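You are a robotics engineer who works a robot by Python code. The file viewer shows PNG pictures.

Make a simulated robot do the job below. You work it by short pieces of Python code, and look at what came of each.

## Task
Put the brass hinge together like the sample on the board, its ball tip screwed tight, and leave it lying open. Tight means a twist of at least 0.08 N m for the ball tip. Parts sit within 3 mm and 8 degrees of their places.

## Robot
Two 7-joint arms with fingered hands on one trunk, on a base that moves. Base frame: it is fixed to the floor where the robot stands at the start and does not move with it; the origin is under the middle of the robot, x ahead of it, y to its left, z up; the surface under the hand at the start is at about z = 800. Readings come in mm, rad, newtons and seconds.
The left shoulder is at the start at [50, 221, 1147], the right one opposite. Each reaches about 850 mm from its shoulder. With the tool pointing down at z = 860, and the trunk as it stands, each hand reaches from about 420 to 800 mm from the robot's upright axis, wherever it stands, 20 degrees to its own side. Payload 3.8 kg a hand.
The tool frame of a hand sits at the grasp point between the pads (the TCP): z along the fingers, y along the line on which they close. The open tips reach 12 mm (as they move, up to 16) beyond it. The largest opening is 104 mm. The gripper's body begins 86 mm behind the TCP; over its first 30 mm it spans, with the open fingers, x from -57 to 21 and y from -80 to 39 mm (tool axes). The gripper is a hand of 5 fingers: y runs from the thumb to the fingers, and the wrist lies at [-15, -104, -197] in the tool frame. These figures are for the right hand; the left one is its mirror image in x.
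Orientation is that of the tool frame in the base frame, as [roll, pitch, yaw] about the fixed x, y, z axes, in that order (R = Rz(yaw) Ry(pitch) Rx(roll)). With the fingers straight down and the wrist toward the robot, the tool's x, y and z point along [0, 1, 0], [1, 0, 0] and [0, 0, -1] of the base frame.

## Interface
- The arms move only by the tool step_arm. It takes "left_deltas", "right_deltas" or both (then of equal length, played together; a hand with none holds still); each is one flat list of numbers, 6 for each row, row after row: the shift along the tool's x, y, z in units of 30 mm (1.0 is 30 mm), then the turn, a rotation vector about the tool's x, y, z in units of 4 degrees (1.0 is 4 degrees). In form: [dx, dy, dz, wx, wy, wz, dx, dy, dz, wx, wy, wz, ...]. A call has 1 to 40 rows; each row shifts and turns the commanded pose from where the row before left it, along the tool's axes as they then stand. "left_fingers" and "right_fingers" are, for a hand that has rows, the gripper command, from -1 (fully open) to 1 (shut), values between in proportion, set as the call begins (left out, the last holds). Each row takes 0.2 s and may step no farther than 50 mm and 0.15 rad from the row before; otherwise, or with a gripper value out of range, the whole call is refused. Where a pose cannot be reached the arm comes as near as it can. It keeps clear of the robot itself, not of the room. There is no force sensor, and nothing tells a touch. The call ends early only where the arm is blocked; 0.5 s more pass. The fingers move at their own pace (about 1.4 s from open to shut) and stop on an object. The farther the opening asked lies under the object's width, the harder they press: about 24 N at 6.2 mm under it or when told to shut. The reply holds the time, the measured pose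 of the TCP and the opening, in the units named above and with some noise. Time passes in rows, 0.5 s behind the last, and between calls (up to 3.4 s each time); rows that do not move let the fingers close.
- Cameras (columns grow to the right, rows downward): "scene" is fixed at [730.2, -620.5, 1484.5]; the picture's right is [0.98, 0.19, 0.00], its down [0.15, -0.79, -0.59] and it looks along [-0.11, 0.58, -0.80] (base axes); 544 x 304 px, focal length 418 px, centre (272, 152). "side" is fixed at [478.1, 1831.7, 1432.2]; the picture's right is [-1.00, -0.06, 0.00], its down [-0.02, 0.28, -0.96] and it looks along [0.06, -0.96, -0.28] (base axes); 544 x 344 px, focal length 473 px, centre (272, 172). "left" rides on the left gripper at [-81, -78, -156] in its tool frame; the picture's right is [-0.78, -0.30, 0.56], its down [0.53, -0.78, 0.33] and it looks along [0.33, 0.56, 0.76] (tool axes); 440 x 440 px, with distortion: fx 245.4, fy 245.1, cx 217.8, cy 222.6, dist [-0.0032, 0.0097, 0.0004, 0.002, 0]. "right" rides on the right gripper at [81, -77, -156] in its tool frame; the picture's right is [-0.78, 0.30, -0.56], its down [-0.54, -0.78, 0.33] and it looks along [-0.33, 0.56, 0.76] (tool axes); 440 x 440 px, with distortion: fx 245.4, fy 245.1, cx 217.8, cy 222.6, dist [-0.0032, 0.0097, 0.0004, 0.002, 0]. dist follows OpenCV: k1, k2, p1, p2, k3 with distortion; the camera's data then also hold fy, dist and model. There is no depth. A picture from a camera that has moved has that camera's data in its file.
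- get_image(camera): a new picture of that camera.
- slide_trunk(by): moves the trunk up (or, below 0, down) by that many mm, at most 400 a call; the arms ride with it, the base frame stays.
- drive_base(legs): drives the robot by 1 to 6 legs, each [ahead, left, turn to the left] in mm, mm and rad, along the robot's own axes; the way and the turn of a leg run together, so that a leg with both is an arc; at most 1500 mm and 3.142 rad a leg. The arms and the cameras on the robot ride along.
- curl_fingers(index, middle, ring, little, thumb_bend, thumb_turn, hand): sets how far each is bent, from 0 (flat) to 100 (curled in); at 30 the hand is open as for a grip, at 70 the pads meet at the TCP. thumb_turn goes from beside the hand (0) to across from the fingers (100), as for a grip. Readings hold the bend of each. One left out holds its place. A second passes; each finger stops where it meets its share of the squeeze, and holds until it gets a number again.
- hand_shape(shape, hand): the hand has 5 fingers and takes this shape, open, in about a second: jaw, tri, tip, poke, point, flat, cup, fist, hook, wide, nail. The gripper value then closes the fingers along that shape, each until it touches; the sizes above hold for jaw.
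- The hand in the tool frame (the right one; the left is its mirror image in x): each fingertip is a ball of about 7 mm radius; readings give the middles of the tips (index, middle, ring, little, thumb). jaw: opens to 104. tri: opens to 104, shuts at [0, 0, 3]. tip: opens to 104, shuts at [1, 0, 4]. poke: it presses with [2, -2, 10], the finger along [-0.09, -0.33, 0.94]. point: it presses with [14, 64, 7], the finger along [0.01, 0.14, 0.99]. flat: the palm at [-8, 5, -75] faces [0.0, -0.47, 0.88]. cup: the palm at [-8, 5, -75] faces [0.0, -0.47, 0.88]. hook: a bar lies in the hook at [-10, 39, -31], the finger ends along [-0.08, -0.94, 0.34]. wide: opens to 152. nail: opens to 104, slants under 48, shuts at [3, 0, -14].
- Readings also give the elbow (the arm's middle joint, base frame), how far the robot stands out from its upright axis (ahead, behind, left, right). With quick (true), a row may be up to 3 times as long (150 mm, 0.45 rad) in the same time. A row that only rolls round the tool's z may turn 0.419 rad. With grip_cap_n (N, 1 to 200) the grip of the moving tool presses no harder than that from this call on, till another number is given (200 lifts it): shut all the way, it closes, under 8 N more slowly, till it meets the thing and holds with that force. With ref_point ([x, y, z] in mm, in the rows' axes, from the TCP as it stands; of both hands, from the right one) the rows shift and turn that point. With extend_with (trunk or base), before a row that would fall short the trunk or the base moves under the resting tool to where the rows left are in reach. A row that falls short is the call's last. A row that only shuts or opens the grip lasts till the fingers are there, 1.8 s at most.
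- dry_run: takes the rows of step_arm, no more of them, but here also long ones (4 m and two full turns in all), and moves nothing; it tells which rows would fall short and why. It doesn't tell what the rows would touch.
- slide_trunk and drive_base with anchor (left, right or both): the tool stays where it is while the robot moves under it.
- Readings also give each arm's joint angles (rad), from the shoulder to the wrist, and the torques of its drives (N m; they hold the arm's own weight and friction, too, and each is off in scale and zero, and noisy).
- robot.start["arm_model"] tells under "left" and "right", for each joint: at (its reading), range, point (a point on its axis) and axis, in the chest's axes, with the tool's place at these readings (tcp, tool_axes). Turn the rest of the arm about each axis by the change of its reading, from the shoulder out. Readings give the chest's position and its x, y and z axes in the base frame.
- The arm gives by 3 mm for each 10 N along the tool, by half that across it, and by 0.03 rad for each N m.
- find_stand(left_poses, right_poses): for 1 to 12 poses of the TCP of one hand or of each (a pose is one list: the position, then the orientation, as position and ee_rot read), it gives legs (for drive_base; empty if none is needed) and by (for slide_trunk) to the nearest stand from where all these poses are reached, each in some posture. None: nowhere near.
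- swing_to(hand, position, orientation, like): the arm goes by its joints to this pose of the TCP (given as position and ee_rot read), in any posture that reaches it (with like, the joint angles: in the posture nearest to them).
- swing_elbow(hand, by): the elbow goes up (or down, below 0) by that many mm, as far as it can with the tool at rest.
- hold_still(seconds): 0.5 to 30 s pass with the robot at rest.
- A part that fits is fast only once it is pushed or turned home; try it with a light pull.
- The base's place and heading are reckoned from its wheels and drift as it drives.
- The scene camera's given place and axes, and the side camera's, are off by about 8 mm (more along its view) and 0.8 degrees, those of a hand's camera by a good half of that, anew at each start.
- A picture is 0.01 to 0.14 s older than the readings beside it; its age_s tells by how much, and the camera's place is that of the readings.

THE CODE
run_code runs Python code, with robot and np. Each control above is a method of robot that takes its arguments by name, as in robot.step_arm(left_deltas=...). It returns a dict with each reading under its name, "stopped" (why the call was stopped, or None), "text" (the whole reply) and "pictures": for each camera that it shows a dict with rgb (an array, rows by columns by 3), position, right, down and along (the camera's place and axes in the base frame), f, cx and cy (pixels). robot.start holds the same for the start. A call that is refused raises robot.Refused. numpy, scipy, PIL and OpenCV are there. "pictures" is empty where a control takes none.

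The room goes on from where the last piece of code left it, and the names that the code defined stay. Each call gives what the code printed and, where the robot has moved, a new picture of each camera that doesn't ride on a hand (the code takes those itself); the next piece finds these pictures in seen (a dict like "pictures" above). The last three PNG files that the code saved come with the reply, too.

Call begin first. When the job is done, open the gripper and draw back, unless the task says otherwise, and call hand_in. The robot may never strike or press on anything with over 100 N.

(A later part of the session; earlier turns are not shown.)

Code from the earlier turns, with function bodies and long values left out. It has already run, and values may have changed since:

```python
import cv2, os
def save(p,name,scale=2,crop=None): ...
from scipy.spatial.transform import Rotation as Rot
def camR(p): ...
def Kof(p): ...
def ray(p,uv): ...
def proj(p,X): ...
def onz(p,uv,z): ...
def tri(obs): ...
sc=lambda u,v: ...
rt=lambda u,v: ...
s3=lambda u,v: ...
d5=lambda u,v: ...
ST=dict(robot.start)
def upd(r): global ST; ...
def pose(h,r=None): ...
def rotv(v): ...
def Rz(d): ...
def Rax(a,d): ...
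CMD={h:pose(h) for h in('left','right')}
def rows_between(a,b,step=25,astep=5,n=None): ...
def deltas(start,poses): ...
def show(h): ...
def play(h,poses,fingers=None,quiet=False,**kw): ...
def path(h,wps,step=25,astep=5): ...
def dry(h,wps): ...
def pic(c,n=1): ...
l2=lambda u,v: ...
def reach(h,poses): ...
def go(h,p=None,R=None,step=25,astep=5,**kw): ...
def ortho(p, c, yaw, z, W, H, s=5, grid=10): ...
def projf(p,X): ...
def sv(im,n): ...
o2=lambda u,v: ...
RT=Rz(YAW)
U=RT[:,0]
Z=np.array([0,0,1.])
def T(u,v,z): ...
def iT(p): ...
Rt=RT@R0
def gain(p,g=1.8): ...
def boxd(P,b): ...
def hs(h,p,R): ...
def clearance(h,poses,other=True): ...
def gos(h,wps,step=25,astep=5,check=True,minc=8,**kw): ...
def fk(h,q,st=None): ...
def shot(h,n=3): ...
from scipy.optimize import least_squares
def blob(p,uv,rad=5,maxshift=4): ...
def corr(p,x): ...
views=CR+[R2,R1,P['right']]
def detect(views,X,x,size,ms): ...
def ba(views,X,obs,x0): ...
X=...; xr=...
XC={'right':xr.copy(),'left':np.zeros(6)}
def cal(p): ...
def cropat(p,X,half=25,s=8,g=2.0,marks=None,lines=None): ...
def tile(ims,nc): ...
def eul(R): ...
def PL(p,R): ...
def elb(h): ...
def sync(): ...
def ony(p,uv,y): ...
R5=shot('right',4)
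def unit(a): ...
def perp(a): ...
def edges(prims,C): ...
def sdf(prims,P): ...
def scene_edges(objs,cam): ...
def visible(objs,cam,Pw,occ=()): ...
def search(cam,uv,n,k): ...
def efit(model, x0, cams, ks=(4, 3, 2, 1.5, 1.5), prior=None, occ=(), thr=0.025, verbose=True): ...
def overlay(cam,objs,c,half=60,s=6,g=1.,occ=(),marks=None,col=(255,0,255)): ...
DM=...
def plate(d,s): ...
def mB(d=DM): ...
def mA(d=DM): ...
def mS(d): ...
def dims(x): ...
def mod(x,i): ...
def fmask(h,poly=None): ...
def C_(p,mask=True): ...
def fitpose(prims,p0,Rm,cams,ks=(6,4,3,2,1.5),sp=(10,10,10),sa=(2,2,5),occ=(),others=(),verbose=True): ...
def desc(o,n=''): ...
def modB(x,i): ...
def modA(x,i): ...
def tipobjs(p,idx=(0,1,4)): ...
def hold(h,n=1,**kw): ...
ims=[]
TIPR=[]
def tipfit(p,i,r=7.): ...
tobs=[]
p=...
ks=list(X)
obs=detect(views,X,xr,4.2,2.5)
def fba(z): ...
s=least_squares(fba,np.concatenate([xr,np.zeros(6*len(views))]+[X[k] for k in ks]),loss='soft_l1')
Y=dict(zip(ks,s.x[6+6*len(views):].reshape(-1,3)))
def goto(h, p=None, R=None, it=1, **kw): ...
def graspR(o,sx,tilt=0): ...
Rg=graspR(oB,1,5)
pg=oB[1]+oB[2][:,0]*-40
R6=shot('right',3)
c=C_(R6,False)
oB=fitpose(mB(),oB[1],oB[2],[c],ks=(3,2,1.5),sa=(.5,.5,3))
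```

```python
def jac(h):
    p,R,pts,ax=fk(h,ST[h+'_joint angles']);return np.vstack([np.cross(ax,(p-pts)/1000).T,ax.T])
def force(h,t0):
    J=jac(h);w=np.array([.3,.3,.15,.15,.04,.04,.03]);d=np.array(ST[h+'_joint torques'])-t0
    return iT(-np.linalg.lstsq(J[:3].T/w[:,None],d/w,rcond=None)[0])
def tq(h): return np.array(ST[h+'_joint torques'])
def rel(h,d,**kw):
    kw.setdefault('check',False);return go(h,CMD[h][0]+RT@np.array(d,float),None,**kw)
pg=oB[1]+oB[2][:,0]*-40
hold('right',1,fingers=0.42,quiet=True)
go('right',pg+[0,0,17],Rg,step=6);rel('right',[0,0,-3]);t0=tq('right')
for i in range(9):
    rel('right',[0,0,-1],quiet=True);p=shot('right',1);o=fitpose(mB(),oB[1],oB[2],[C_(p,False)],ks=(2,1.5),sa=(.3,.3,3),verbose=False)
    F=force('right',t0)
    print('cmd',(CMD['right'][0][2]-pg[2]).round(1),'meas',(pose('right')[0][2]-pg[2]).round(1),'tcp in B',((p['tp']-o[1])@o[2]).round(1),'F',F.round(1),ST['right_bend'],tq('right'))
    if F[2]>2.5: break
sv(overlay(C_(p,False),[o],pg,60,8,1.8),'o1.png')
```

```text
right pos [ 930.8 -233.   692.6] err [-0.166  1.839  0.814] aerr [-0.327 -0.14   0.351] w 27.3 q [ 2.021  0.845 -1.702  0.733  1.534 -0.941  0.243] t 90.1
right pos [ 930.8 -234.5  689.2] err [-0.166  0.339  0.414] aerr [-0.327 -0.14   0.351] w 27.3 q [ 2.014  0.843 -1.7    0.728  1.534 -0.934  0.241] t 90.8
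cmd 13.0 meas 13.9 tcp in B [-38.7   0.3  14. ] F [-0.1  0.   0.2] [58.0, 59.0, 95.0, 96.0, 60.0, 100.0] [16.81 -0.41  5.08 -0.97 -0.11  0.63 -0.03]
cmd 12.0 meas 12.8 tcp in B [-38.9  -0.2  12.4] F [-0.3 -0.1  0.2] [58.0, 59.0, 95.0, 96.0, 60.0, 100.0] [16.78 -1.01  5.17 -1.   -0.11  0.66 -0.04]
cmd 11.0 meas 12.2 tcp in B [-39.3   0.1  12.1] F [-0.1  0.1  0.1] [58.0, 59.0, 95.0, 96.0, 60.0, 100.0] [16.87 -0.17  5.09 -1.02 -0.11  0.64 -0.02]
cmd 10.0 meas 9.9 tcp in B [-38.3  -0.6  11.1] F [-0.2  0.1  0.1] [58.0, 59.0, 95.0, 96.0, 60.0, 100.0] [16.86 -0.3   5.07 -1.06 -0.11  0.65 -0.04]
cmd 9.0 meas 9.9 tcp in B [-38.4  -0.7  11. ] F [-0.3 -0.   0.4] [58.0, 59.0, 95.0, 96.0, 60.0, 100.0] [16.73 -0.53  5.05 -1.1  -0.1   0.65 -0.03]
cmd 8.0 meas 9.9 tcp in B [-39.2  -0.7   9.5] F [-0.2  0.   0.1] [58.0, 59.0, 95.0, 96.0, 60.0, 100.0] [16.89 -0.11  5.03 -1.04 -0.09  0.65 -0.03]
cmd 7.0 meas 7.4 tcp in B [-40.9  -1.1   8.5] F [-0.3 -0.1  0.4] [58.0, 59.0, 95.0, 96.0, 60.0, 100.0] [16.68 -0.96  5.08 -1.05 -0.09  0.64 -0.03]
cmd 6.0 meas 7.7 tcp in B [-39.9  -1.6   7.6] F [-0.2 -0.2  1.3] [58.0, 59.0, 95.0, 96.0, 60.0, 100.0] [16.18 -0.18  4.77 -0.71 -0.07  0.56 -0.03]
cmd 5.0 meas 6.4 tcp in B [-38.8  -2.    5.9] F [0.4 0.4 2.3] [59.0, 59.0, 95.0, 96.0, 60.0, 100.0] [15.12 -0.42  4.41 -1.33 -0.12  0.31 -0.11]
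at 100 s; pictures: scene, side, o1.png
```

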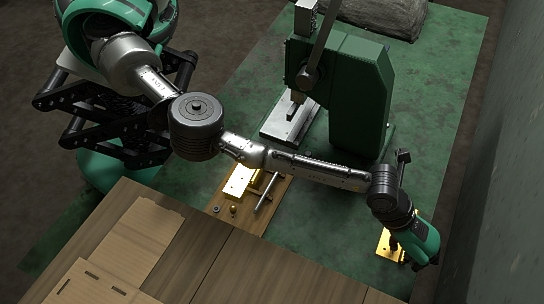

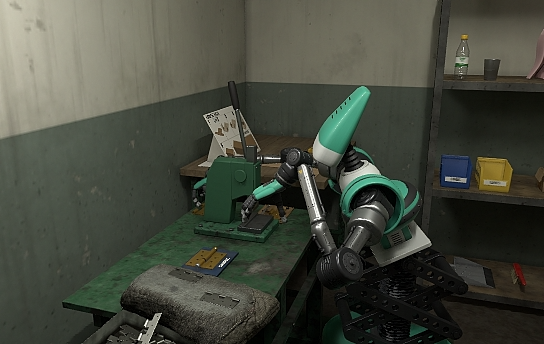

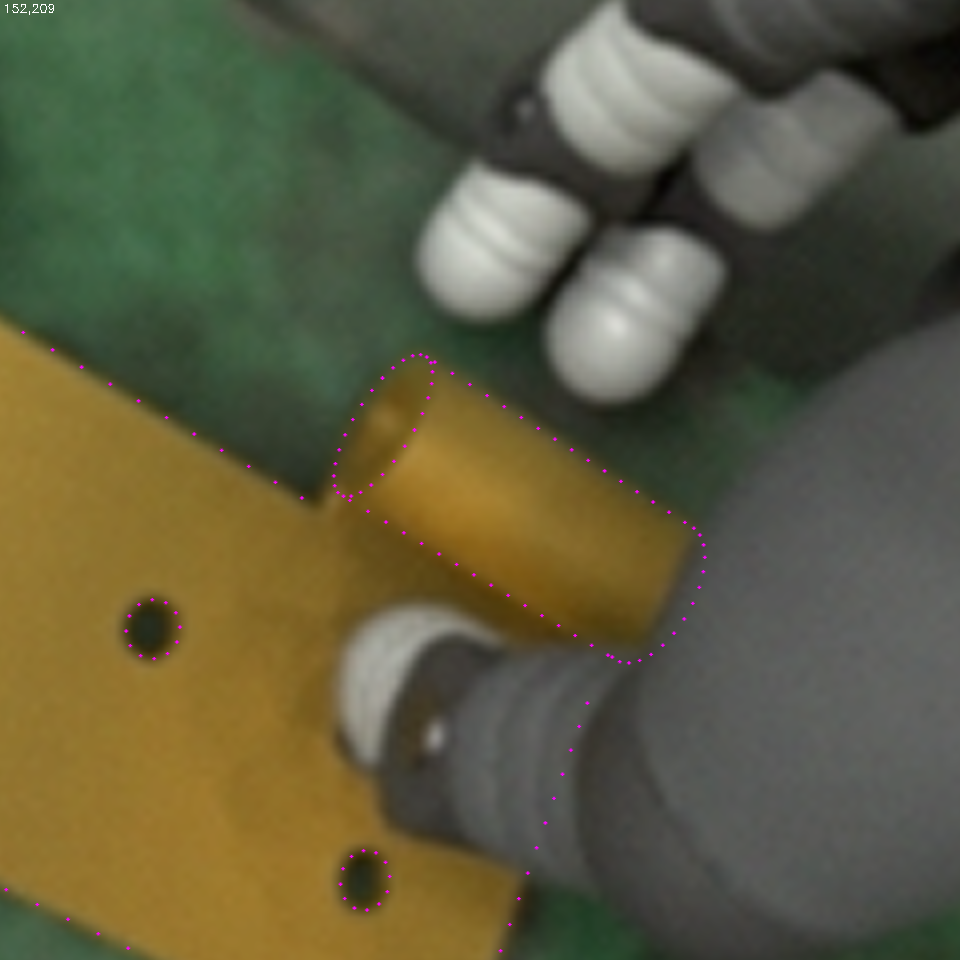

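```python
XC['right'][2]=-7.2
def intool(p,o): return (o[0],p['tR'].T@(o[1]-p['tp']),p['tR'].T@o[2])
def fromtool(p,o): return (o[0],p['tp']+p['tR']@o[1],p['tR']@o[2])
def hasw(h): print(h,'w',ST[h+'_width'],'bend',ST[h+'_bend'],'tips',[ST[h+'_fingertips'][i] for i in(0,1,4)])
rel('right',[-2.5,0,2.0])
hold('right',1,fingers=1,grip_cap_n=200);hasw('right')
p=shot('right',2);oB=fitpose(mB(),oB[1],oB[2],[C_(p,False)],ks=(5,3,2,1.5),sa=(2,2,3));desc(oB,'B');print('tcp in B',((p['tp']-oB[1])@oB[2]).round(1),force('right',t0))
gB=intool(p,oB)
rel('right',[0,0,8],step=2);hasw('right')
p=shot('right',2);o=fromtool(p,gB);oB=fitpose(mB(),o[1],o[2],[C_(p,False)],ks=(8,5,3,2,1.5),sa=(5,5,3));desc(oB,'B');print('tcp in B',((p['tp']-oB[1])@oB[2]).round(1))
sv(overlay(C_(p,False),[oB],oB[1]-20*U,100,5,1.8),'o1.png')
```

```text
right pos [ 929.8 -235.5  683.2] err [ 1.249 -1.308  1.414] aerr [-0.353 -0.252  0.294] w 31.7 q [ 2.033  0.85  -1.768  0.745  1.574 -0.902  0.253] t 100.5
right pos [ 929.4 -233.7  687.7] err [0.849 0.492 5.914] aerr [-0.447 -0.406  0.352] w 10.1 q [ 2.037  0.848 -1.766  0.744  1.576 -0.906  0.251] t 102.2
right w 10.1 bend [71.0, 68.0, 98.0, 99.0, 67.0, 100.0] tips [[7.3, 8.9, 2.1], [-9.0, 10.0, 3.9], [0.8, -5.3, 0.8]]
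fit n 248 med 0.11 inl 0.95 x [-3.409 -0.872  2.791 -0.185  1.324 -2.387] sd [0.052 0.054 0.211 0.236 0.446 0.077]
B p [955.39  53.22 677.62] yaw 89.37 pitch -0.11 roll 1.48
tcp in B [-39.6  -4.3  10.5] [ 0.903 -0.945  9.318]
right pos [ 928.6 -235.   691.1] err [ 0.049 -0.808  1.314] aerr [-0.314 -0.084  0.294] w 10.6 q [ 2.049  0.857 -1.763  0.757  1.567 -0.923  0.257] t 104.0
right w 10.6 bend [67.0, 70.0, 98.0, 99.0, 66.0, 100.0] tips [[8.4, 12.5, 3.7], [-8.6, 6.4, 2.0], [1.0, -5.8, 1.0]]
fit n 247 med 0.11 inl 0.93 x [ 1.559  1.027 -3.092  0.264 -1.795 -0.627] sd [0.057 0.056 0.232 0.25  0.517 0.071]
B p [955.08  53.87 677.67] yaw 88.92 pitch 0.05 roll 0.14
tcp in B [-40.5  -3.6  13.7]
at 105 s; pictures: scene, side, o1.png
```

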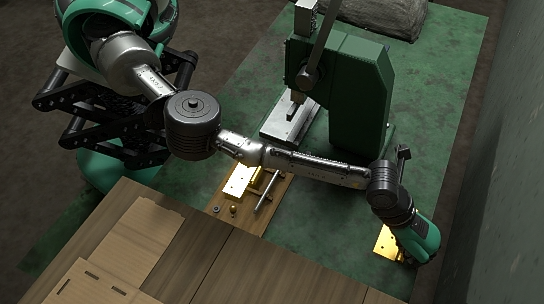

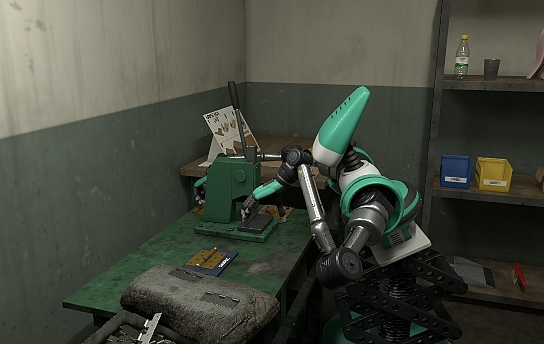

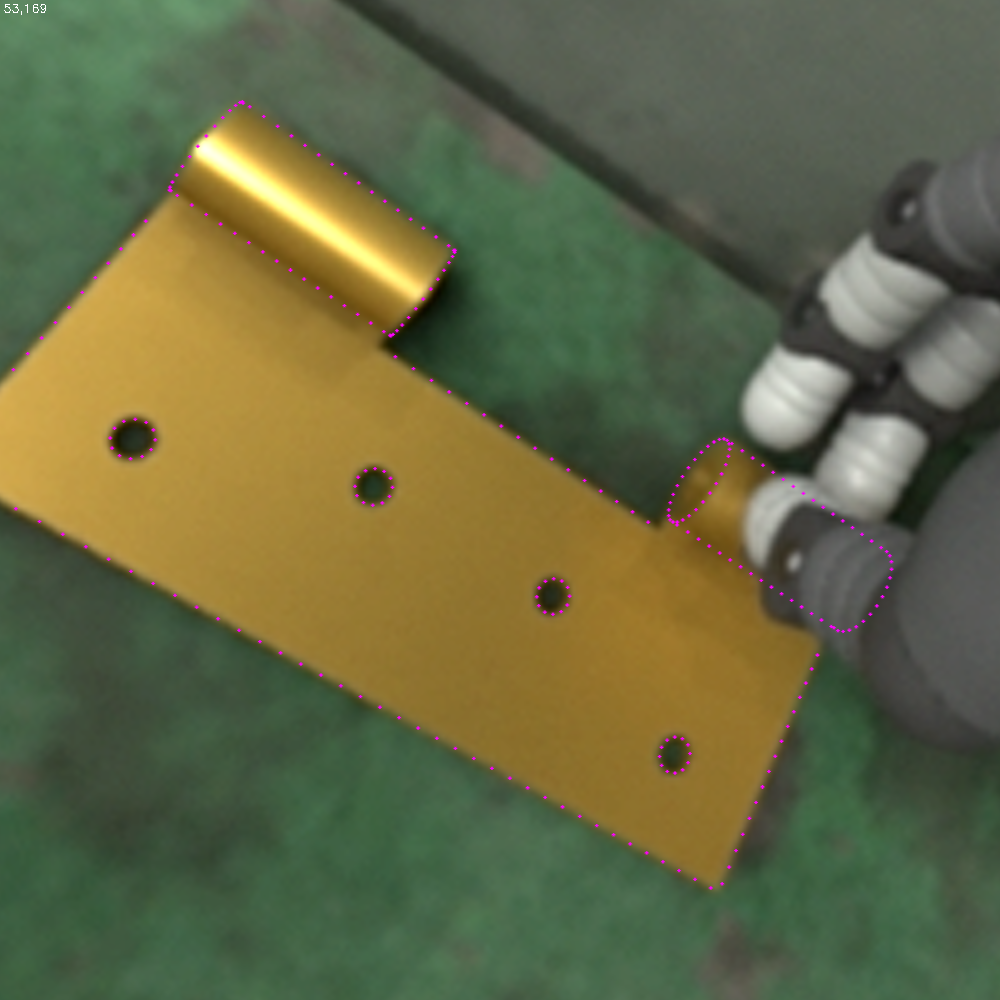

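```python
def lookB(h='right',ks=(3,2,1.5),sa=(1,1,3),guess=None,n=1):
    global oB
    p=shot(h,n);o=guess or oB
    oB=fitpose(mB(),o[1],o[2],[C_(p,False)],ks=ks,sa=sa,verbose=False);desc(oB,'  B');print('  tcp in B',((p['tp']-oB[1])@oB[2]).round(1),'F',force(h,t0).round(1));return p
rel('right',[0,0,6],quiet=True)
hold('right',1,fingers=0.45,quiet=True)
p=lookB();Rg=graspR(oB,1,6);pg=oB[1]+oB[2][:,0]*-40
go('right',pg+[0,0,14],Rg,step=4);rel('right',[0,0,-2]);t0=tq('right');p=lookB()
e=(p['tp']-oB[1])@oB[2]
rel('right',[e[1],0,-(e[2]-7.5)],step=2);p=lookB();hasw('right')
for cap in (3,7):
    hold('right',1,fingers=1,grip_cap_n=cap,quiet=True);hold('right',5,quiet=True);hasw('right');p=lookB()
sv(overlay(C_(p,False),[oB],pg,50,9,1.8),'o1.png')
```

```text
B p [953.6   53.28 677.71] yaw 88.77 pitch 0.13 roll 0.05
  tcp in B [-39.1  -4.5  18.7] F [-0.3  0.1  0. ]
right pos [ 924.4 -233.8  693.9] err [ 0.685 -0.052  2.277] aerr [-0.467 -0.17   0.09 ] w 27.4 q [ 2.063  0.867 -1.777  0.791  1.527 -0.951  0.347] t 110.6
right pos [ 923.  -235.2  690.4] err [-0.715 -1.452  0.777] aerr [-0.467 -0.17   0.09 ] w 27.4 q [ 2.061  0.869 -1.777  0.794  1.525 -0.948  0.351] t 111.2
  B p [953.86  52.62 677.97] yaw 88.74 pitch -0.04 roll -0.01
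  tcp in B [-41.    0.5  12.4] F [ 0.3  0.1 -0.3]
right pos [ 925.3 -234.2  686.7] err [ 1.093 -0.321  1.987] aerr [-0.538 -0.209  0.033] w 27.4 q [ 2.051  0.864 -1.773  0.784  1.527 -0.941  0.347] t 112.5
  B p [954.13  52.72 678.06] yaw 88.80 pitch 0.03 roll -0.06
  tcp in B [-39.5  -0.9   8.5] F [ 0.4  0.1 -0.3]
right w 27.4 bend [59.0, 59.0, 95.0, 96.0, 60.0, 100.0] tips [[9.3, 20.9, 3.9], [-8.4, 21.5, 3.4], [-0.2, -21.8, 2.6]]
right w 5.3 bend [68.0, 68.0, 98.0, 99.0, 68.0, 100.0] tips [[8.6, 10.0, 4.4], [-8.4, 9.7, 3.8], [0.0, -10.9, 3.2]]
  B p [951.7   53.98 677.1 ] yaw 87.40 pitch 0.13 roll -0.08
  tcp in B [-41.2  -3.9  12.1] F [ 1.4 -0.2  2.2]
right w 5.1 bend [69.0, 68.0, 100.0, 100.0, 68.0, 100.0] tips [[9.6, 8.5, 3.8], [-9.0, 8.7, 4.1], [1.1, -10.4, 2.7]]
  B p [951.65  53.97 676.84] yaw 87.27 pitch 0.11 roll 0.00
  tcp in B [-41.2  -4.   12.7] F [ 0.7 -0.3  3. ]
at 118 s; pictures: scene, side, o1.png
```

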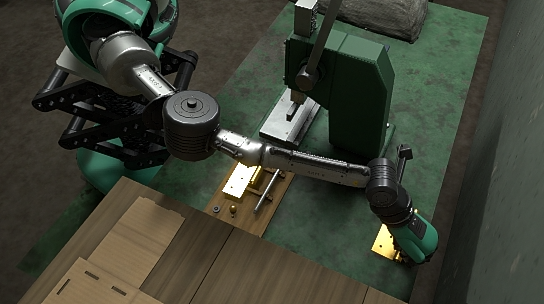

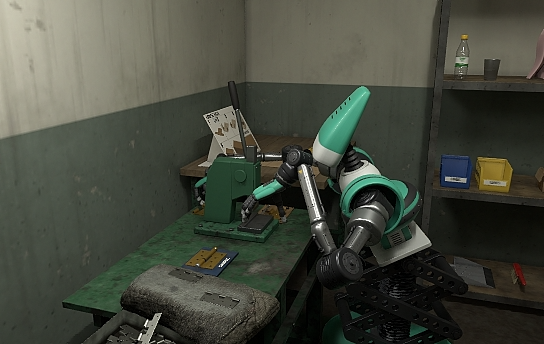

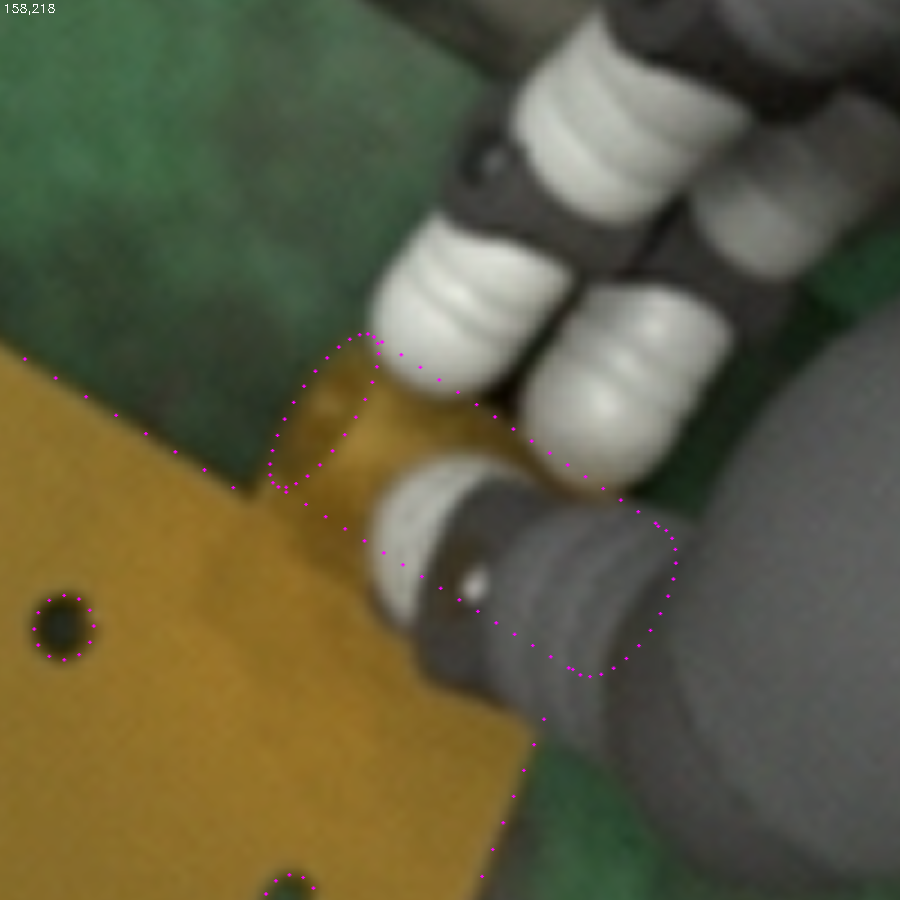

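```python
hold('right',1,fingers=0.45,grip_cap_n=200,quiet=True)
go('right',T(900,20,750),Rt)
ims=[]
for shp in ('nail','tip'):
    upd(robot.hand_shape(shape=shp,hand='right'))
    for f in (0.0,0.25,0.6,1):
        hold('right',1,fingers=f,quiet=True);hold('right',2,quiet=True);p=shot('right',2);print(shp,f,ST['right_width'],ST['right_fingertips'],ST['right_bend'])
        c=C_(p,False);ims.append(overlay(c,tipobjs(p,(0,4)),p['tp']+p['tR']@[0,0,-5],55,4,2.0))
sv(tile(ims,4),'m.png')
```

```text
right pos [ 875.7 -214.1  749.4] err [ 1.19  -0.481 -0.6  ] aerr [-0.389 -0.346 -0.056] w 29.8 q [ 2.264  1.171 -1.836  1.351  1.304 -1.     0.63 ] t 121.3
nail 0.0 52.2 [[0.6, 32.6, -10.2], [-9.6, -4.0, -47.5], [-25.8, -6.2, -55.3], [-36.6, -8.2, -61.3], [-0.1, -33.9, -11.5]] [57.0, 93.0, 95.0, 96.0, 38.0, 100.0]
nail 0.25 39.8 [[2.8, 27.3, -13.5], [-9.6, -4.0, -47.5], [-25.8, -6.2, -55.3], [-36.9, -7.9, -62.6], [1.1, -26.8, -14.9]] [65.0, 93.0, 95.0, 96.0, 44.0, 100.0]
nail 0.6 19.6 [[3.3, 16.8, -12.5], [-9.6, -4.0, -47.5], [-25.8, -6.2, -55.3], [-37.1, -7.9, -61.8], [1.9, -17.9, -15.1]] [72.0, 93.0, 95.0, 96.0, 50.0, 100.0]
nail 1 0.0 [[3.7, 2.7, -13.9], [-8.5, -3.4, -58.7], [-24.6, -6.5, -63.6], [-37.4, -5.6, -69.9], [1.4, -6.1, -16.5]] [77.0, 100.0, 100.0, 100.0, 99.0, 100.0]
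tip 0.0 51.9 [[-0.2, 32.8, 3.7], [-8.5, -4.9, -47.2], [-25.6, -7.5, -55.2], [-35.6, -7.6, -60.3], [0.4, -33.8, 2.8]] [50.0, 93.0, 95.0, 96.0, 50.0, 100.0]
tip 0.25 37.7 [[-0.6, 25.9, 4.6], [-9.0, -3.2, -46.2], [-24.6, -7.5, -54.7], [-37.6, -8.0, -61.7], [0.5, -26.9, 3.6]] [55.0, 93.0, 95.0, 96.0, 56.0, 100.0]
tip 0.6 20.9 [[0.4, 18.6, 3.9], [-9.0, -3.2, -46.2], [-24.6, -7.5, -54.7], [-36.6, -7.4, -62.1], [0.1, -17.8, 3.2]] [61.0, 93.0, 95.0, 96.0, 63.0, 100.0]
tip 1 0.0 [[1.5, 4.7, 4.4], [-8.5, -1.8, -59.6], [-25.6, -5.9, -64.8], [-36.4, -6.0, -69.7], [-1.1, -1.3, 1.4]] [70.0, 100.0, 100.0, 100.0, 70.0, 100.0]
at 143 s; pictures: scene, side, m.png
```

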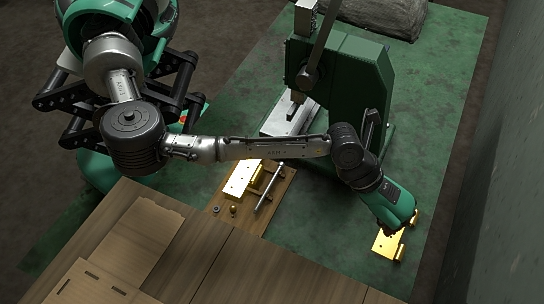

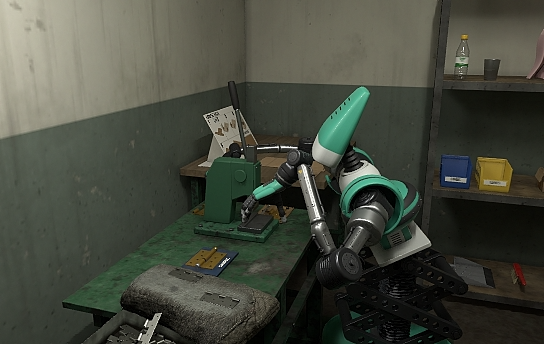

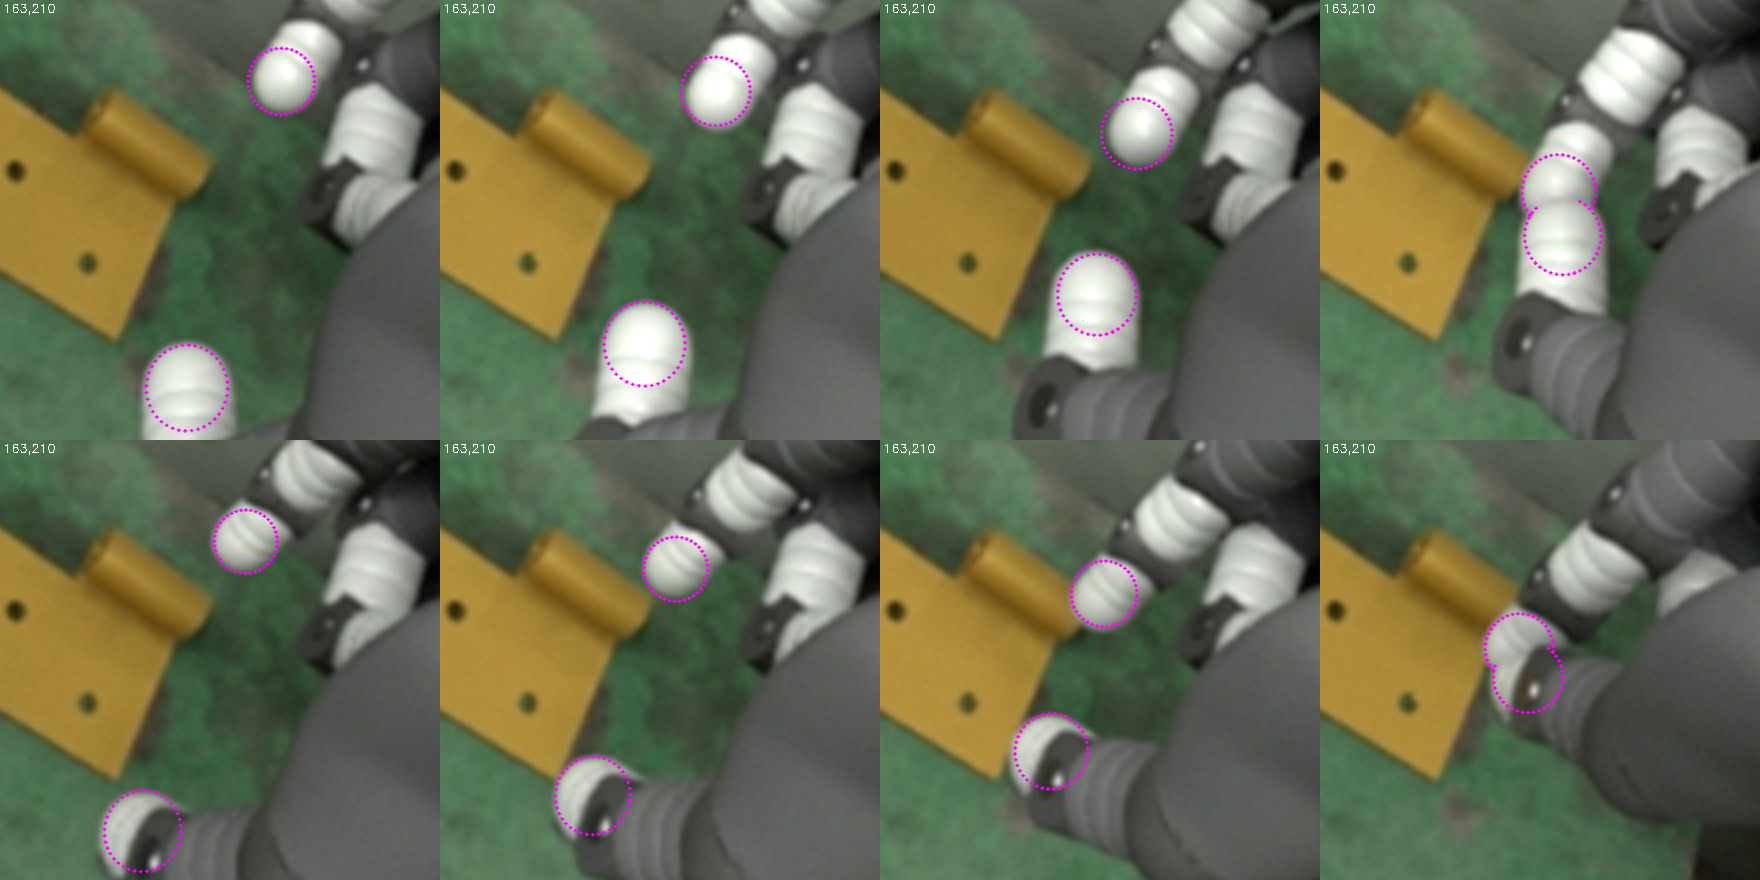

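```python
hold('right',1,fingers=-0.6,quiet=True);hold('right',3,quiet=True);hasw('right')
ti=np.array(ST['right_fingertips'][0])
p=lookB()
Rp=Rt@Rax([1,0,0],4)
def tipto(h,X,R,t,**kw): return go(h,np.array(X)-R@t,R,**kw)
pk=oB[1]+oB[2]@[-47,-21,0]
tipto('right',pk+[0,0,25],Rp,ti);tipto('right',pk+[0,0,2.5],Rp,ti,step=6);p=lookB()
print('tip in B',((p['tp']+p['tR']@ti-oB[1])@oB[2]).round(1))
rel('right',[-36,3,0],step=4);elb('right')
p=shot('right',2);save(gain(p),'r.png',2)
```

```text
right w 81.0 bend [38.0, 93.0, 95.0, 96.0, 39.0, 98.0] tips [[0.0, 48.9, 4.5], [-8.8, -3.7, -47.8], [0.1, -50.0, 2.0]]
  B p [952.88  53.48 677.06] yaw 87.40 pitch -0.02 roll 0.00
  tcp in B [-36.5  50.1  73.7] F [ 1.   0.1 -2.4]
right pos [ 892.  -233.3  711.6] err [-1.237  0.271  1.624] aerr [-0.324 -0.105  0.23 ] w 81.0 q [ 2.155  1.059 -1.817  1.108  1.433 -0.958  0.468] t 146.6
right pos [ 892.2 -234.7  688.3] err [-1.037 -1.129  0.824] aerr [-0.383 -0.326  0.23 ] w 81.0 q [ 2.108  1.058 -1.817  1.107  1.419 -0.911  0.483] t 147.6
  B p [951.55  53.14 676.88] yaw 87.36 pitch -0.12 roll -0.15
  tcp in B [-50.   26.7  11.6] F [ 0.8  0.  -1.6]
tip in B [-47.6 -21.8   3.9]
right pos [ 858.7 -222.3  688.6] err [-0.54  -0.944  1.124] aerr [-0.383 -0.326  0.23 ] w 81.7 q [ 2.169  1.182 -1.873  1.339  1.332 -0.927  0.616] t 150.6
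right shoulder [277.  65. 926.] elbow [ 494. -133.  937.] wrist [795.  -6. 893.] arm clearance (74.1, 'wood')
at 151 s; pictures: scene, side, r.png
```

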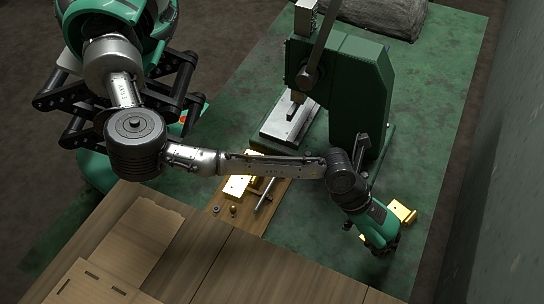

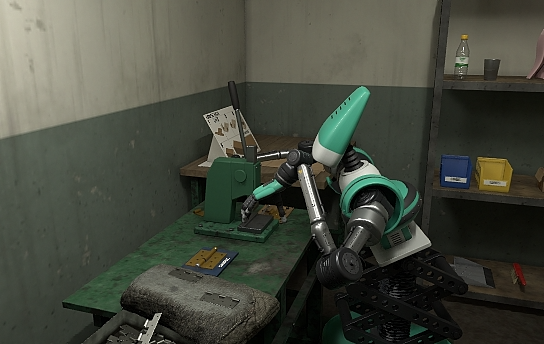

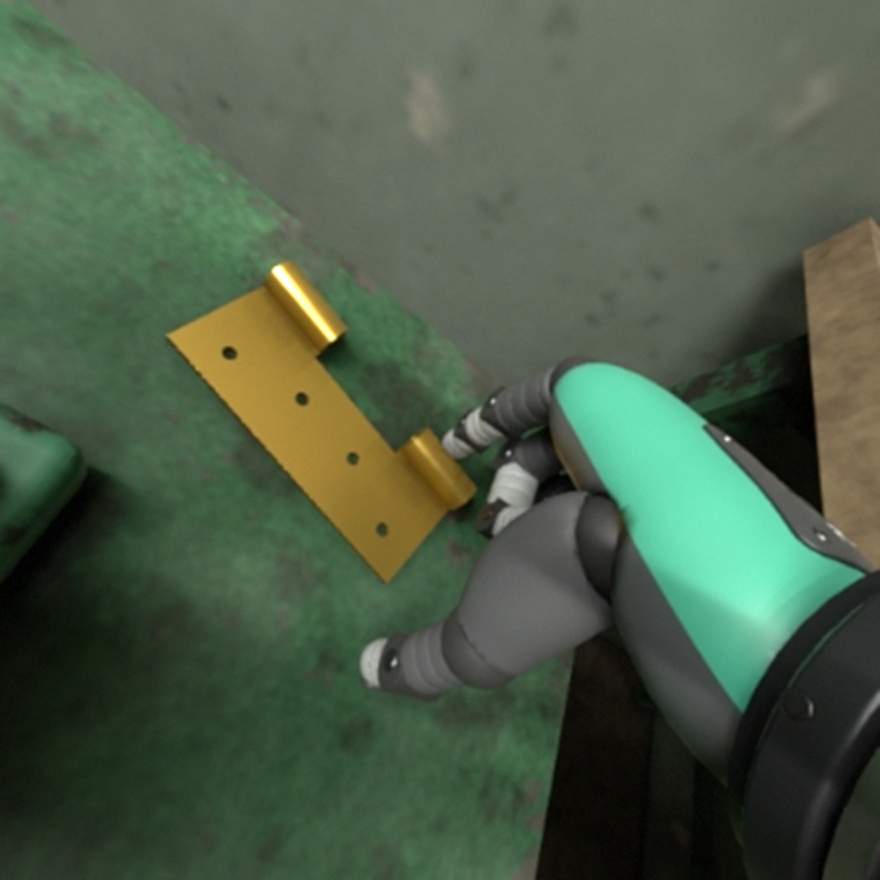

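```python
def coarse(o,cam,du=20,dv=20,dyaw=20,st=1.5,sy=2.):
    prims,p0,Rm=o
    g=np.sqrt(cam['rgb'].astype(np.float32)/255+.01);g=cv2.GaussianBlur(g,(0,0),1.2)
    gx=cv2.Sobel(g,cv2.CV_32F,1,0)/8;gy=cv2.Sobel(g,cv2.CV_32F,0,1)/8
    Pw,Tw,ids=scene_edges([o],cam);ok=visible([o],{k:v for k,v in cam.items() if k!='mask'},Pw);Pw,Tw=Pw[ok]-p0,Tw[ok]
    sh=np.array([[a,b,0] for a in np.arange(-du,du+.1,st) for b in np.arange(-dv,dv+.1,st)])@RT.T;best=(-1,)
    for yw in np.arange(-dyaw,dyaw+.1,sy):
        Q=Pw@Rz(yw).T+p0;Tq=Tw@Rz(yw).T
        t=unit(projf(cam,Q+.05*Tq)-projf(cam,Q));n=np.stack([-t[:,1],t[:,0]],1)
        uv=np.clip(np.round(projf(cam,(Q[None]+sh[:,None]).reshape(-1,3))).astype(int),0,[g.shape[1]-1,g.shape[0]-1]).reshape(len(sh),-1,2)
        s=np.minimum(np.linalg.norm(gx[uv[...,1],uv[...,0]]*n[None,:,0:1]+gy[uv[...,1],uv[...,0]]*n[None,:,1:2],axis=2),.035).mean(1)
        j=s.argmax()
        if s[j]>best[0]: best=(s[j],p0+sh[j],Rz(yw)@Rm)
    return (prims,best[1],best[2])
oB=coarse((oB[0],oB[1]-14*U,Rz(-20)@oB[2]),C_(p,False));p=lookB()
print('tip in B',((p['tp']+p['tR']@ti-oB[1])@oB[2]).round(1))
d=iT(Rz(-8)@oB[2][:,1]);print(d)
rel('right',d*[1,1,0]*30,step=4);elb('right')
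p=shot('right',2);oB=coarse((oB[0],oB[1]+oB[2][:,1]*14,Rz(-20)@oB[2]),C_(p,False));p=lookB()
sv(overlay(C_(p,False),[oB],oB[1],130,4,1.8),'o1.png')
```

```text
B p [932.96  52.22 676.99] yaw 71.71 pitch -0.20 roll -0.24
  tcp in B [-56.9  29.4  11.2] F [ 1.1  0.1 -2.2]
tip in B [-41.4 -16.5   3.6]
[-0.897  0.443 -0.004]
right pos [ 837.1 -200.8  687.4] err [ 0.401  0.759 -0.076] aerr [-0.439 -0.312  0.231] w 82.2 q [ 2.18   1.248 -1.869  1.496  1.251 -0.965  0.723] t 154.2
right shoulder [277.  65. 925.] elbow [ 481. -146.  936.] wrist [768.   8. 892.] arm clearance (71.3, 'wood')
  B p [914.94  61.71 677.82] yaw 56.46 pitch -0.21 roll -0.29
  tcp in B [-62.5  23.8   9.5] F [ 1.6  0.3 -2.7]
at 155 s; pictures: scene, side, o1.png
```

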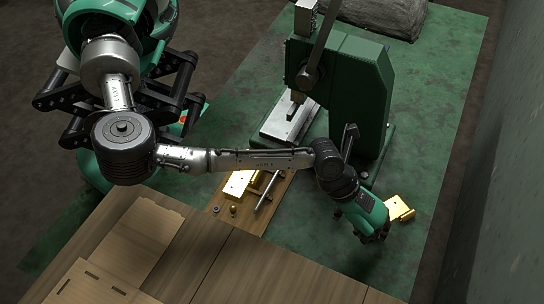

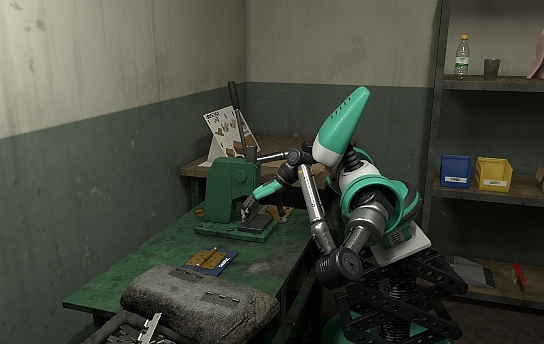

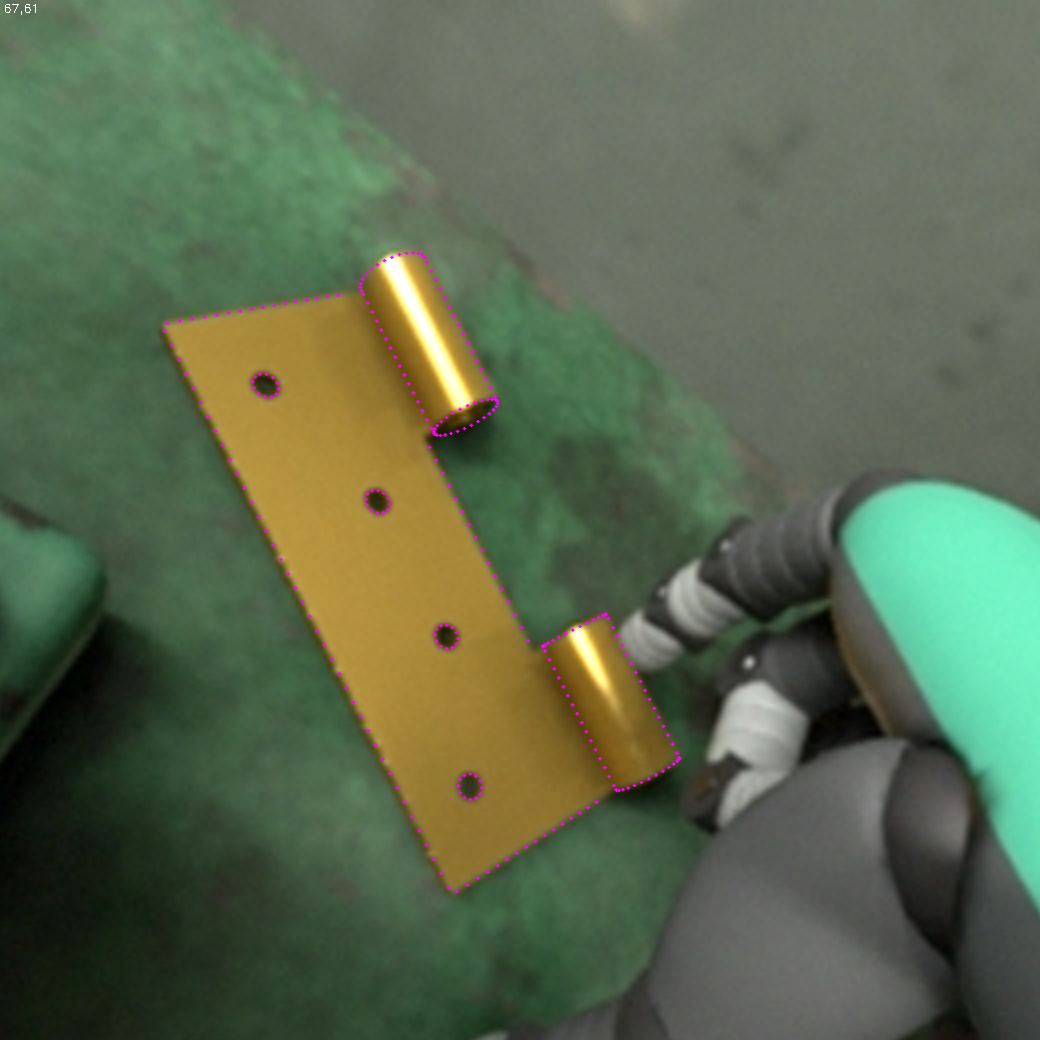

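```python
rel('right',[6,-3,0],quiet=True);rel('right',[0,0,35],quiet=True)
hold('right',1,fingers=0.03,quiet=True)
def graspY(o,sy):
    y=unit(o[2][:,0]*sy*[1,1,0]);z=-Z;return np.array([np.cross(y,z),y,z]).T
Rg=graspY(oB,1);pg=oB[1]+oB[2][:,0]*-44.8
go('right',pg+[0,0,35],Rg);elb('right');hasw('right')
p=lookB(ks=(5,3,2,1.5))
def servoB(h,target,n=3,tol=.6,step=4,**kw):
    # bring the TCP to a place given in leaf B's frame, as the hand's own camera sees it
    for i in range(n):
        p=shot(h,1);o=fitpose(mB(),oB[1],oB[2],[C_(p,False)],ks=(3,2,1.5),sa=(.4,.4,3),verbose=False);globals()['oB']=o
        e=o[1]+o[2]@np.array(target,float)-p['tp'];print('  tcp in B',((p['tp']-o[1])@o[2]).round(1))
        if np.abs(e).max()<tol or i==n-1: break
        go(h,CMD[h][0]+e*(1 if np.linalg.norm(e)>4 else .7),None,step=step,check=False,quiet=True)
    return p
p=servoB('right',[-44.8,0,22]);p=servoB('right',[-44.8,0,9]);t0=tq('right')
sv(overlay(C_(p,False),[oB],pg,70,7,1.8),'o1.png')
```

```text
right pos [ 866.2 -206.5  713.7] err [0.038 0.36  0.718] aerr [-0.197 -0.296  0.266] w 48.8 q [ 2.012  1.068 -1.606  0.918  2.091 -1.098 -0.923] t 161.0
right shoulder [277.  65. 925.] elbow [ 517. -106.  923.] wrist [844. -70. 912.] arm clearance (45.2, 'poster')
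right w 48.8 bend [50.0, 93.0, 95.0, 96.0, 52.0, 100.0] tips [[0.2, 32.6, 4.1], [-9.3, -4.0, -48.4], [0.2, -32.7, 2.9]]
  B p [917.27  59.35 677.97] yaw 56.42 pitch -0.20 roll 0.12
  tcp in B [-44.    4.   35.2] F [ 1.3 -2.2 -0.9]
  tcp in B [-43.9   4.2  35.2]
  tcp in B [-44.1  -0.   21.3]
  tcp in B [-44.2  -0.   21.4]
  tcp in B [-44.2  -0.   21.3]
  tcp in B [-44.3  -0.5   8.6]
  tcp in B [-46.6  -0.3  10.3]
at 167 s; pictures: scene, side, o1.png
```

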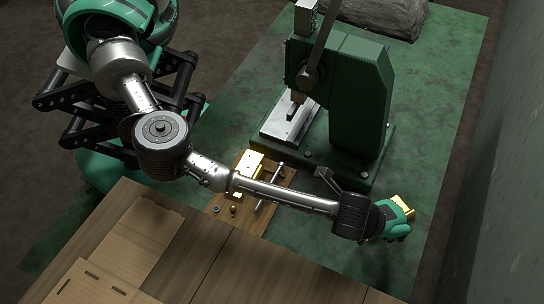

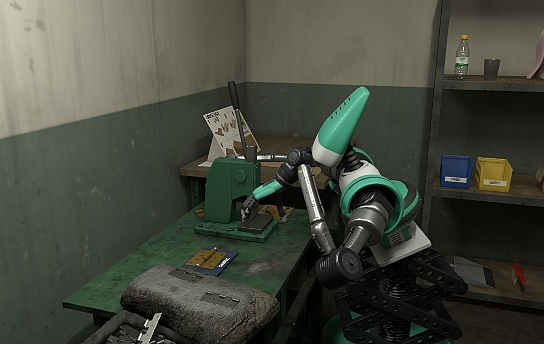

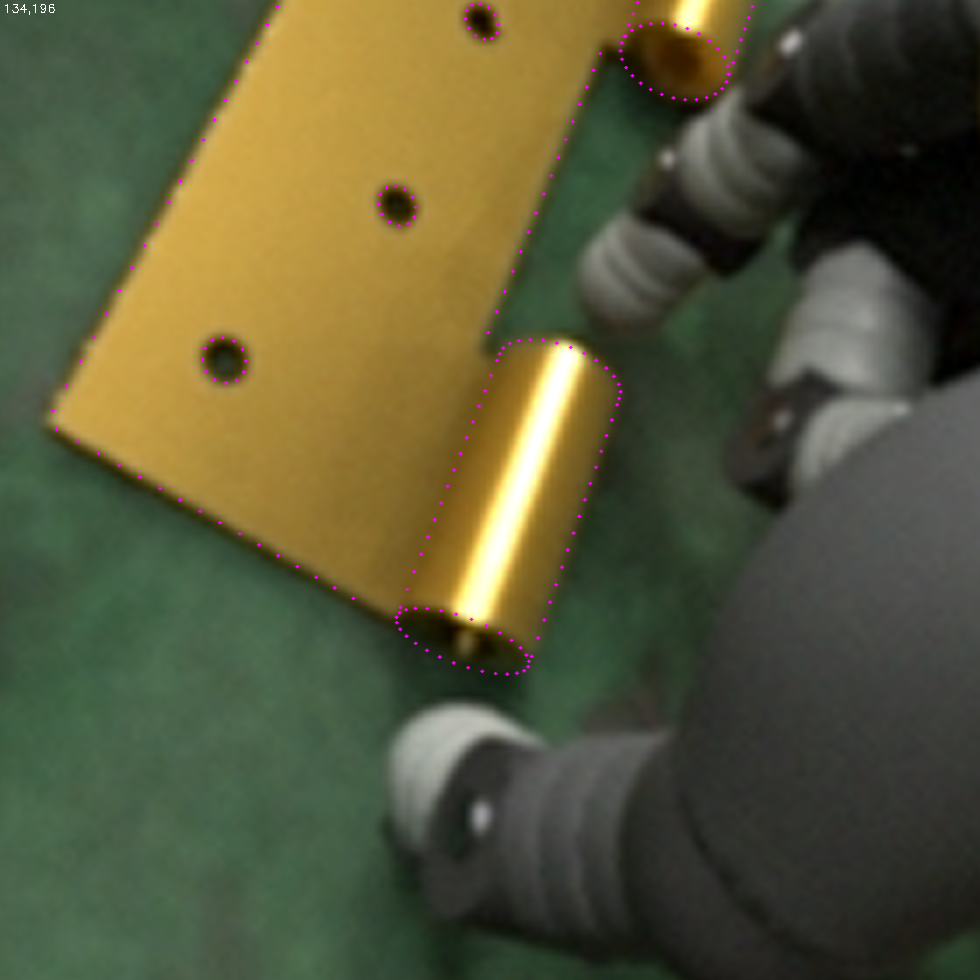

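```python
go('right',CMD['right'][0]+oB[2][:,0]*1.2+[0,0,-4],None,step=2,check=False);p=lookB()
for i in range(4):
    if force('right',t0)[2]>1 or ((p['tp']-oB[1])@oB[2])[2]<3.8: break
    rel('right',[0,0,-1],quiet=True);p=lookB()
hold('right',1,fingers=1,grip_cap_n=6,quiet=True);hold('right',4,quiet=True);hasw('right');p=lookB()
hold('right',4,fingers=1,grip_cap_n=200,quiet=True);hasw('right');p=lookB();gB=intool(p,oB)
rel('right',[0,0,12],step=2);hasw('right')
p=shot('right',1);p=lookB(guess=fromtool(p,gB),ks=(8,5,3,2,1.5),sa=(5,5,3),n=2)
sv(overlay(C_(p,False),[oB],oB[1],100,5,1.8),'o1.png')
```

```text
right pos [ 868.2 -210.9  684.8] err [ 0.579 -0.415  0.476] aerr [-0.197 -0.296  0.152] w 48.8 q [ 1.939  1.049 -1.585  0.878  2.114 -1.061 -0.974] t 168.2
  B p [916.01  59.59 678.39] yaw 56.39 pitch -0.29 roll 0.40
  tcp in B [-44.8  -2.3   6.3] F [ 0.2  0.3 -0.4]
  B p [915.37  60.   678.63] yaw 56.58 pitch -0.34 roll 0.49
  tcp in B [-44.2  -1.6   5. ] F [ 0.1  0.1 -0.1]
  B p [915.13  59.73 678.23] yaw 56.52 pitch -0.33 roll 0.49
  tcp in B [-43.7  -1.5   4.3] F [ 0.2  0.2 -0.3]
  B p [915.2   59.38 677.43] yaw 56.54 pitch -0.40 roll 0.56
  tcp in B [-44.   -1.9   4.5] F [ 0.2  0.1 -0.1]
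  B p [915.09  60.79 678.97] yaw 56.56 pitch -0.37 roll 0.63
  tcp in B [-45.   -1.9   1.4] F [ 0.2  0.2 -0.1]
right w 29.6 bend [58.0, 100.0, 100.0, 100.0, 59.0, 100.0] tips [[-0.2, 21.8, 4.4], [-8.1, -2.9, -59.0], [0.6, -21.8, 2.2]]
  B p [914.49  59.49 679.19] yaw 56.40 pitch -0.66 roll 0.57
  tcp in B [-43.5  -2.1   0.6] F [ 0.1 -0.1 -1.1]
right w 25.5 bend [60.0, 100.0, 100.0, 100.0, 59.0, 100.0] tips [[0.0, 18.7, 3.6], [-7.9, -3.4, -58.1], [0.9, -20.2, 3.1]]
  B p [914.9   59.05 680.13] yaw 55.81 pitch -1.28 roll 0.63
  tcp in B [-43.3  -1.9  -0.7] F [ 0.3  0.4 -0.9]
right pos [ 869.1 -209.2  691.7] err [ 1.479  1.285 -0.624] aerr [-0.356 -0.117  0.094] w 24.8 q [ 1.988  1.047 -1.641  0.878  2.136 -1.066 -0.97 ] t 179.0
right w 24.8 bend [59.0, 100.0, 100.0, 100.0, 59.0, 100.0] tips [[0.0, 18.7, 3.6], [-7.9, -3.4, -58.1], [1.2, -19.7, 2.0]]
  B p [916.49  58.18 690.22] yaw 55.50 pitch -2.97 roll -9.01
  tcp in B [-42.   -1.1  -1. ] F [-0.  -0.1 -2.5]
at 180 s; pictures: scene, side, o1.png
```

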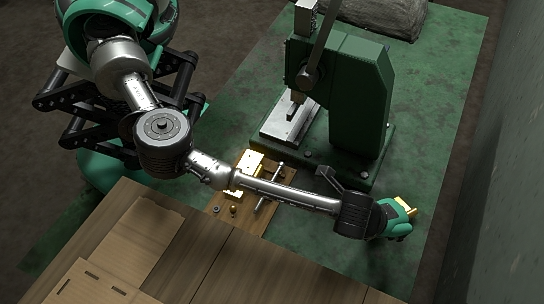

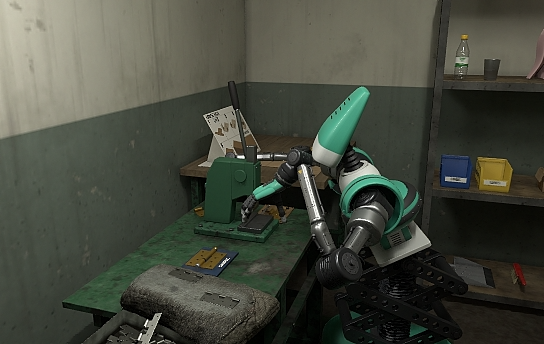

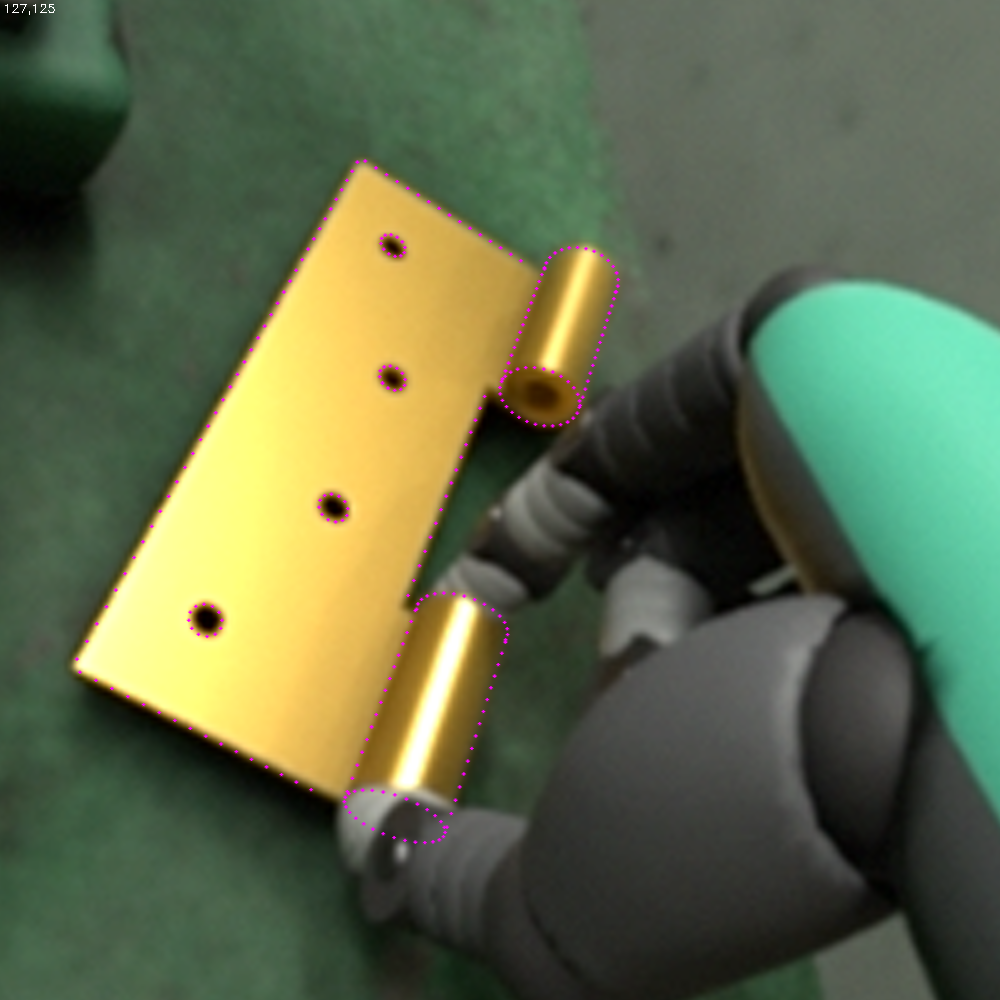

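```python
def trackB(h,p_old,ks=(6,4,3,2,1.5),rolls=np.arange(-30,6,2.5)):
    global oB
    p=shot(h,2);o=fromtool(p,intool(p_old,oB));c=C_(p,False);best=None
    g=cv2.GaussianBlur(np.sqrt(c['rgb'].astype(np.float32)/255+.01),(0,0),1.5);G=np.sqrt((cv2.Sobel(g,cv2.CV_32F,1,0)**2+cv2.Sobel(g,cv2.CV_32F,0,1)**2).sum(2))/8
    for r in rolls:
        oo=(o[0],o[1],o[2]@Rax([1,0,0],r));uv=np.clip(np.round(projf(c,scene_edges([oo],c)[0])).astype(int),0,439);s=np.minimum(G[uv[:,1],uv[:,0]],.04).mean()
        if best is None or s>best[0]: best=(s,oo)
    o=best[1];oB=fitpose(mB(),o[1],o[2],[c],ks=ks,sa=(5,5,5),verbose=False);desc(oB,'  B');print('  tcp in B',((p['tp']-oB[1])@oB[2]).round(1),'w',ST[h+'_width']);return p
ims=[]
for dz in (12,15,20):
    rel('right',[-3,0,dz],step=2,quiet=True);p=trackB('right',p);ims.append(overlay(C_(p,False),[oB],oB[1],90,3,1.8))
sv(tile(ims,3),'m.png')
```

```text
B p [911.1   58.36 703.25] yaw 57.47 pitch -2.48 roll -22.43
  tcp in B [-41.5  -0.5  -2.1] w 24.4
  B p [910.3   59.58 717.23] yaw 57.63 pitch -2.94 roll -26.94
  tcp in B [-43.5  -0.8  -1. ] w 24.4
  B p [908.08  58.45 736.69] yaw 56.43 pitch -2.66 roll -29.58
  tcp in B [-45.    0.1   0.4] w 24.4
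at 188 s; pictures: scene, side, m.png
```

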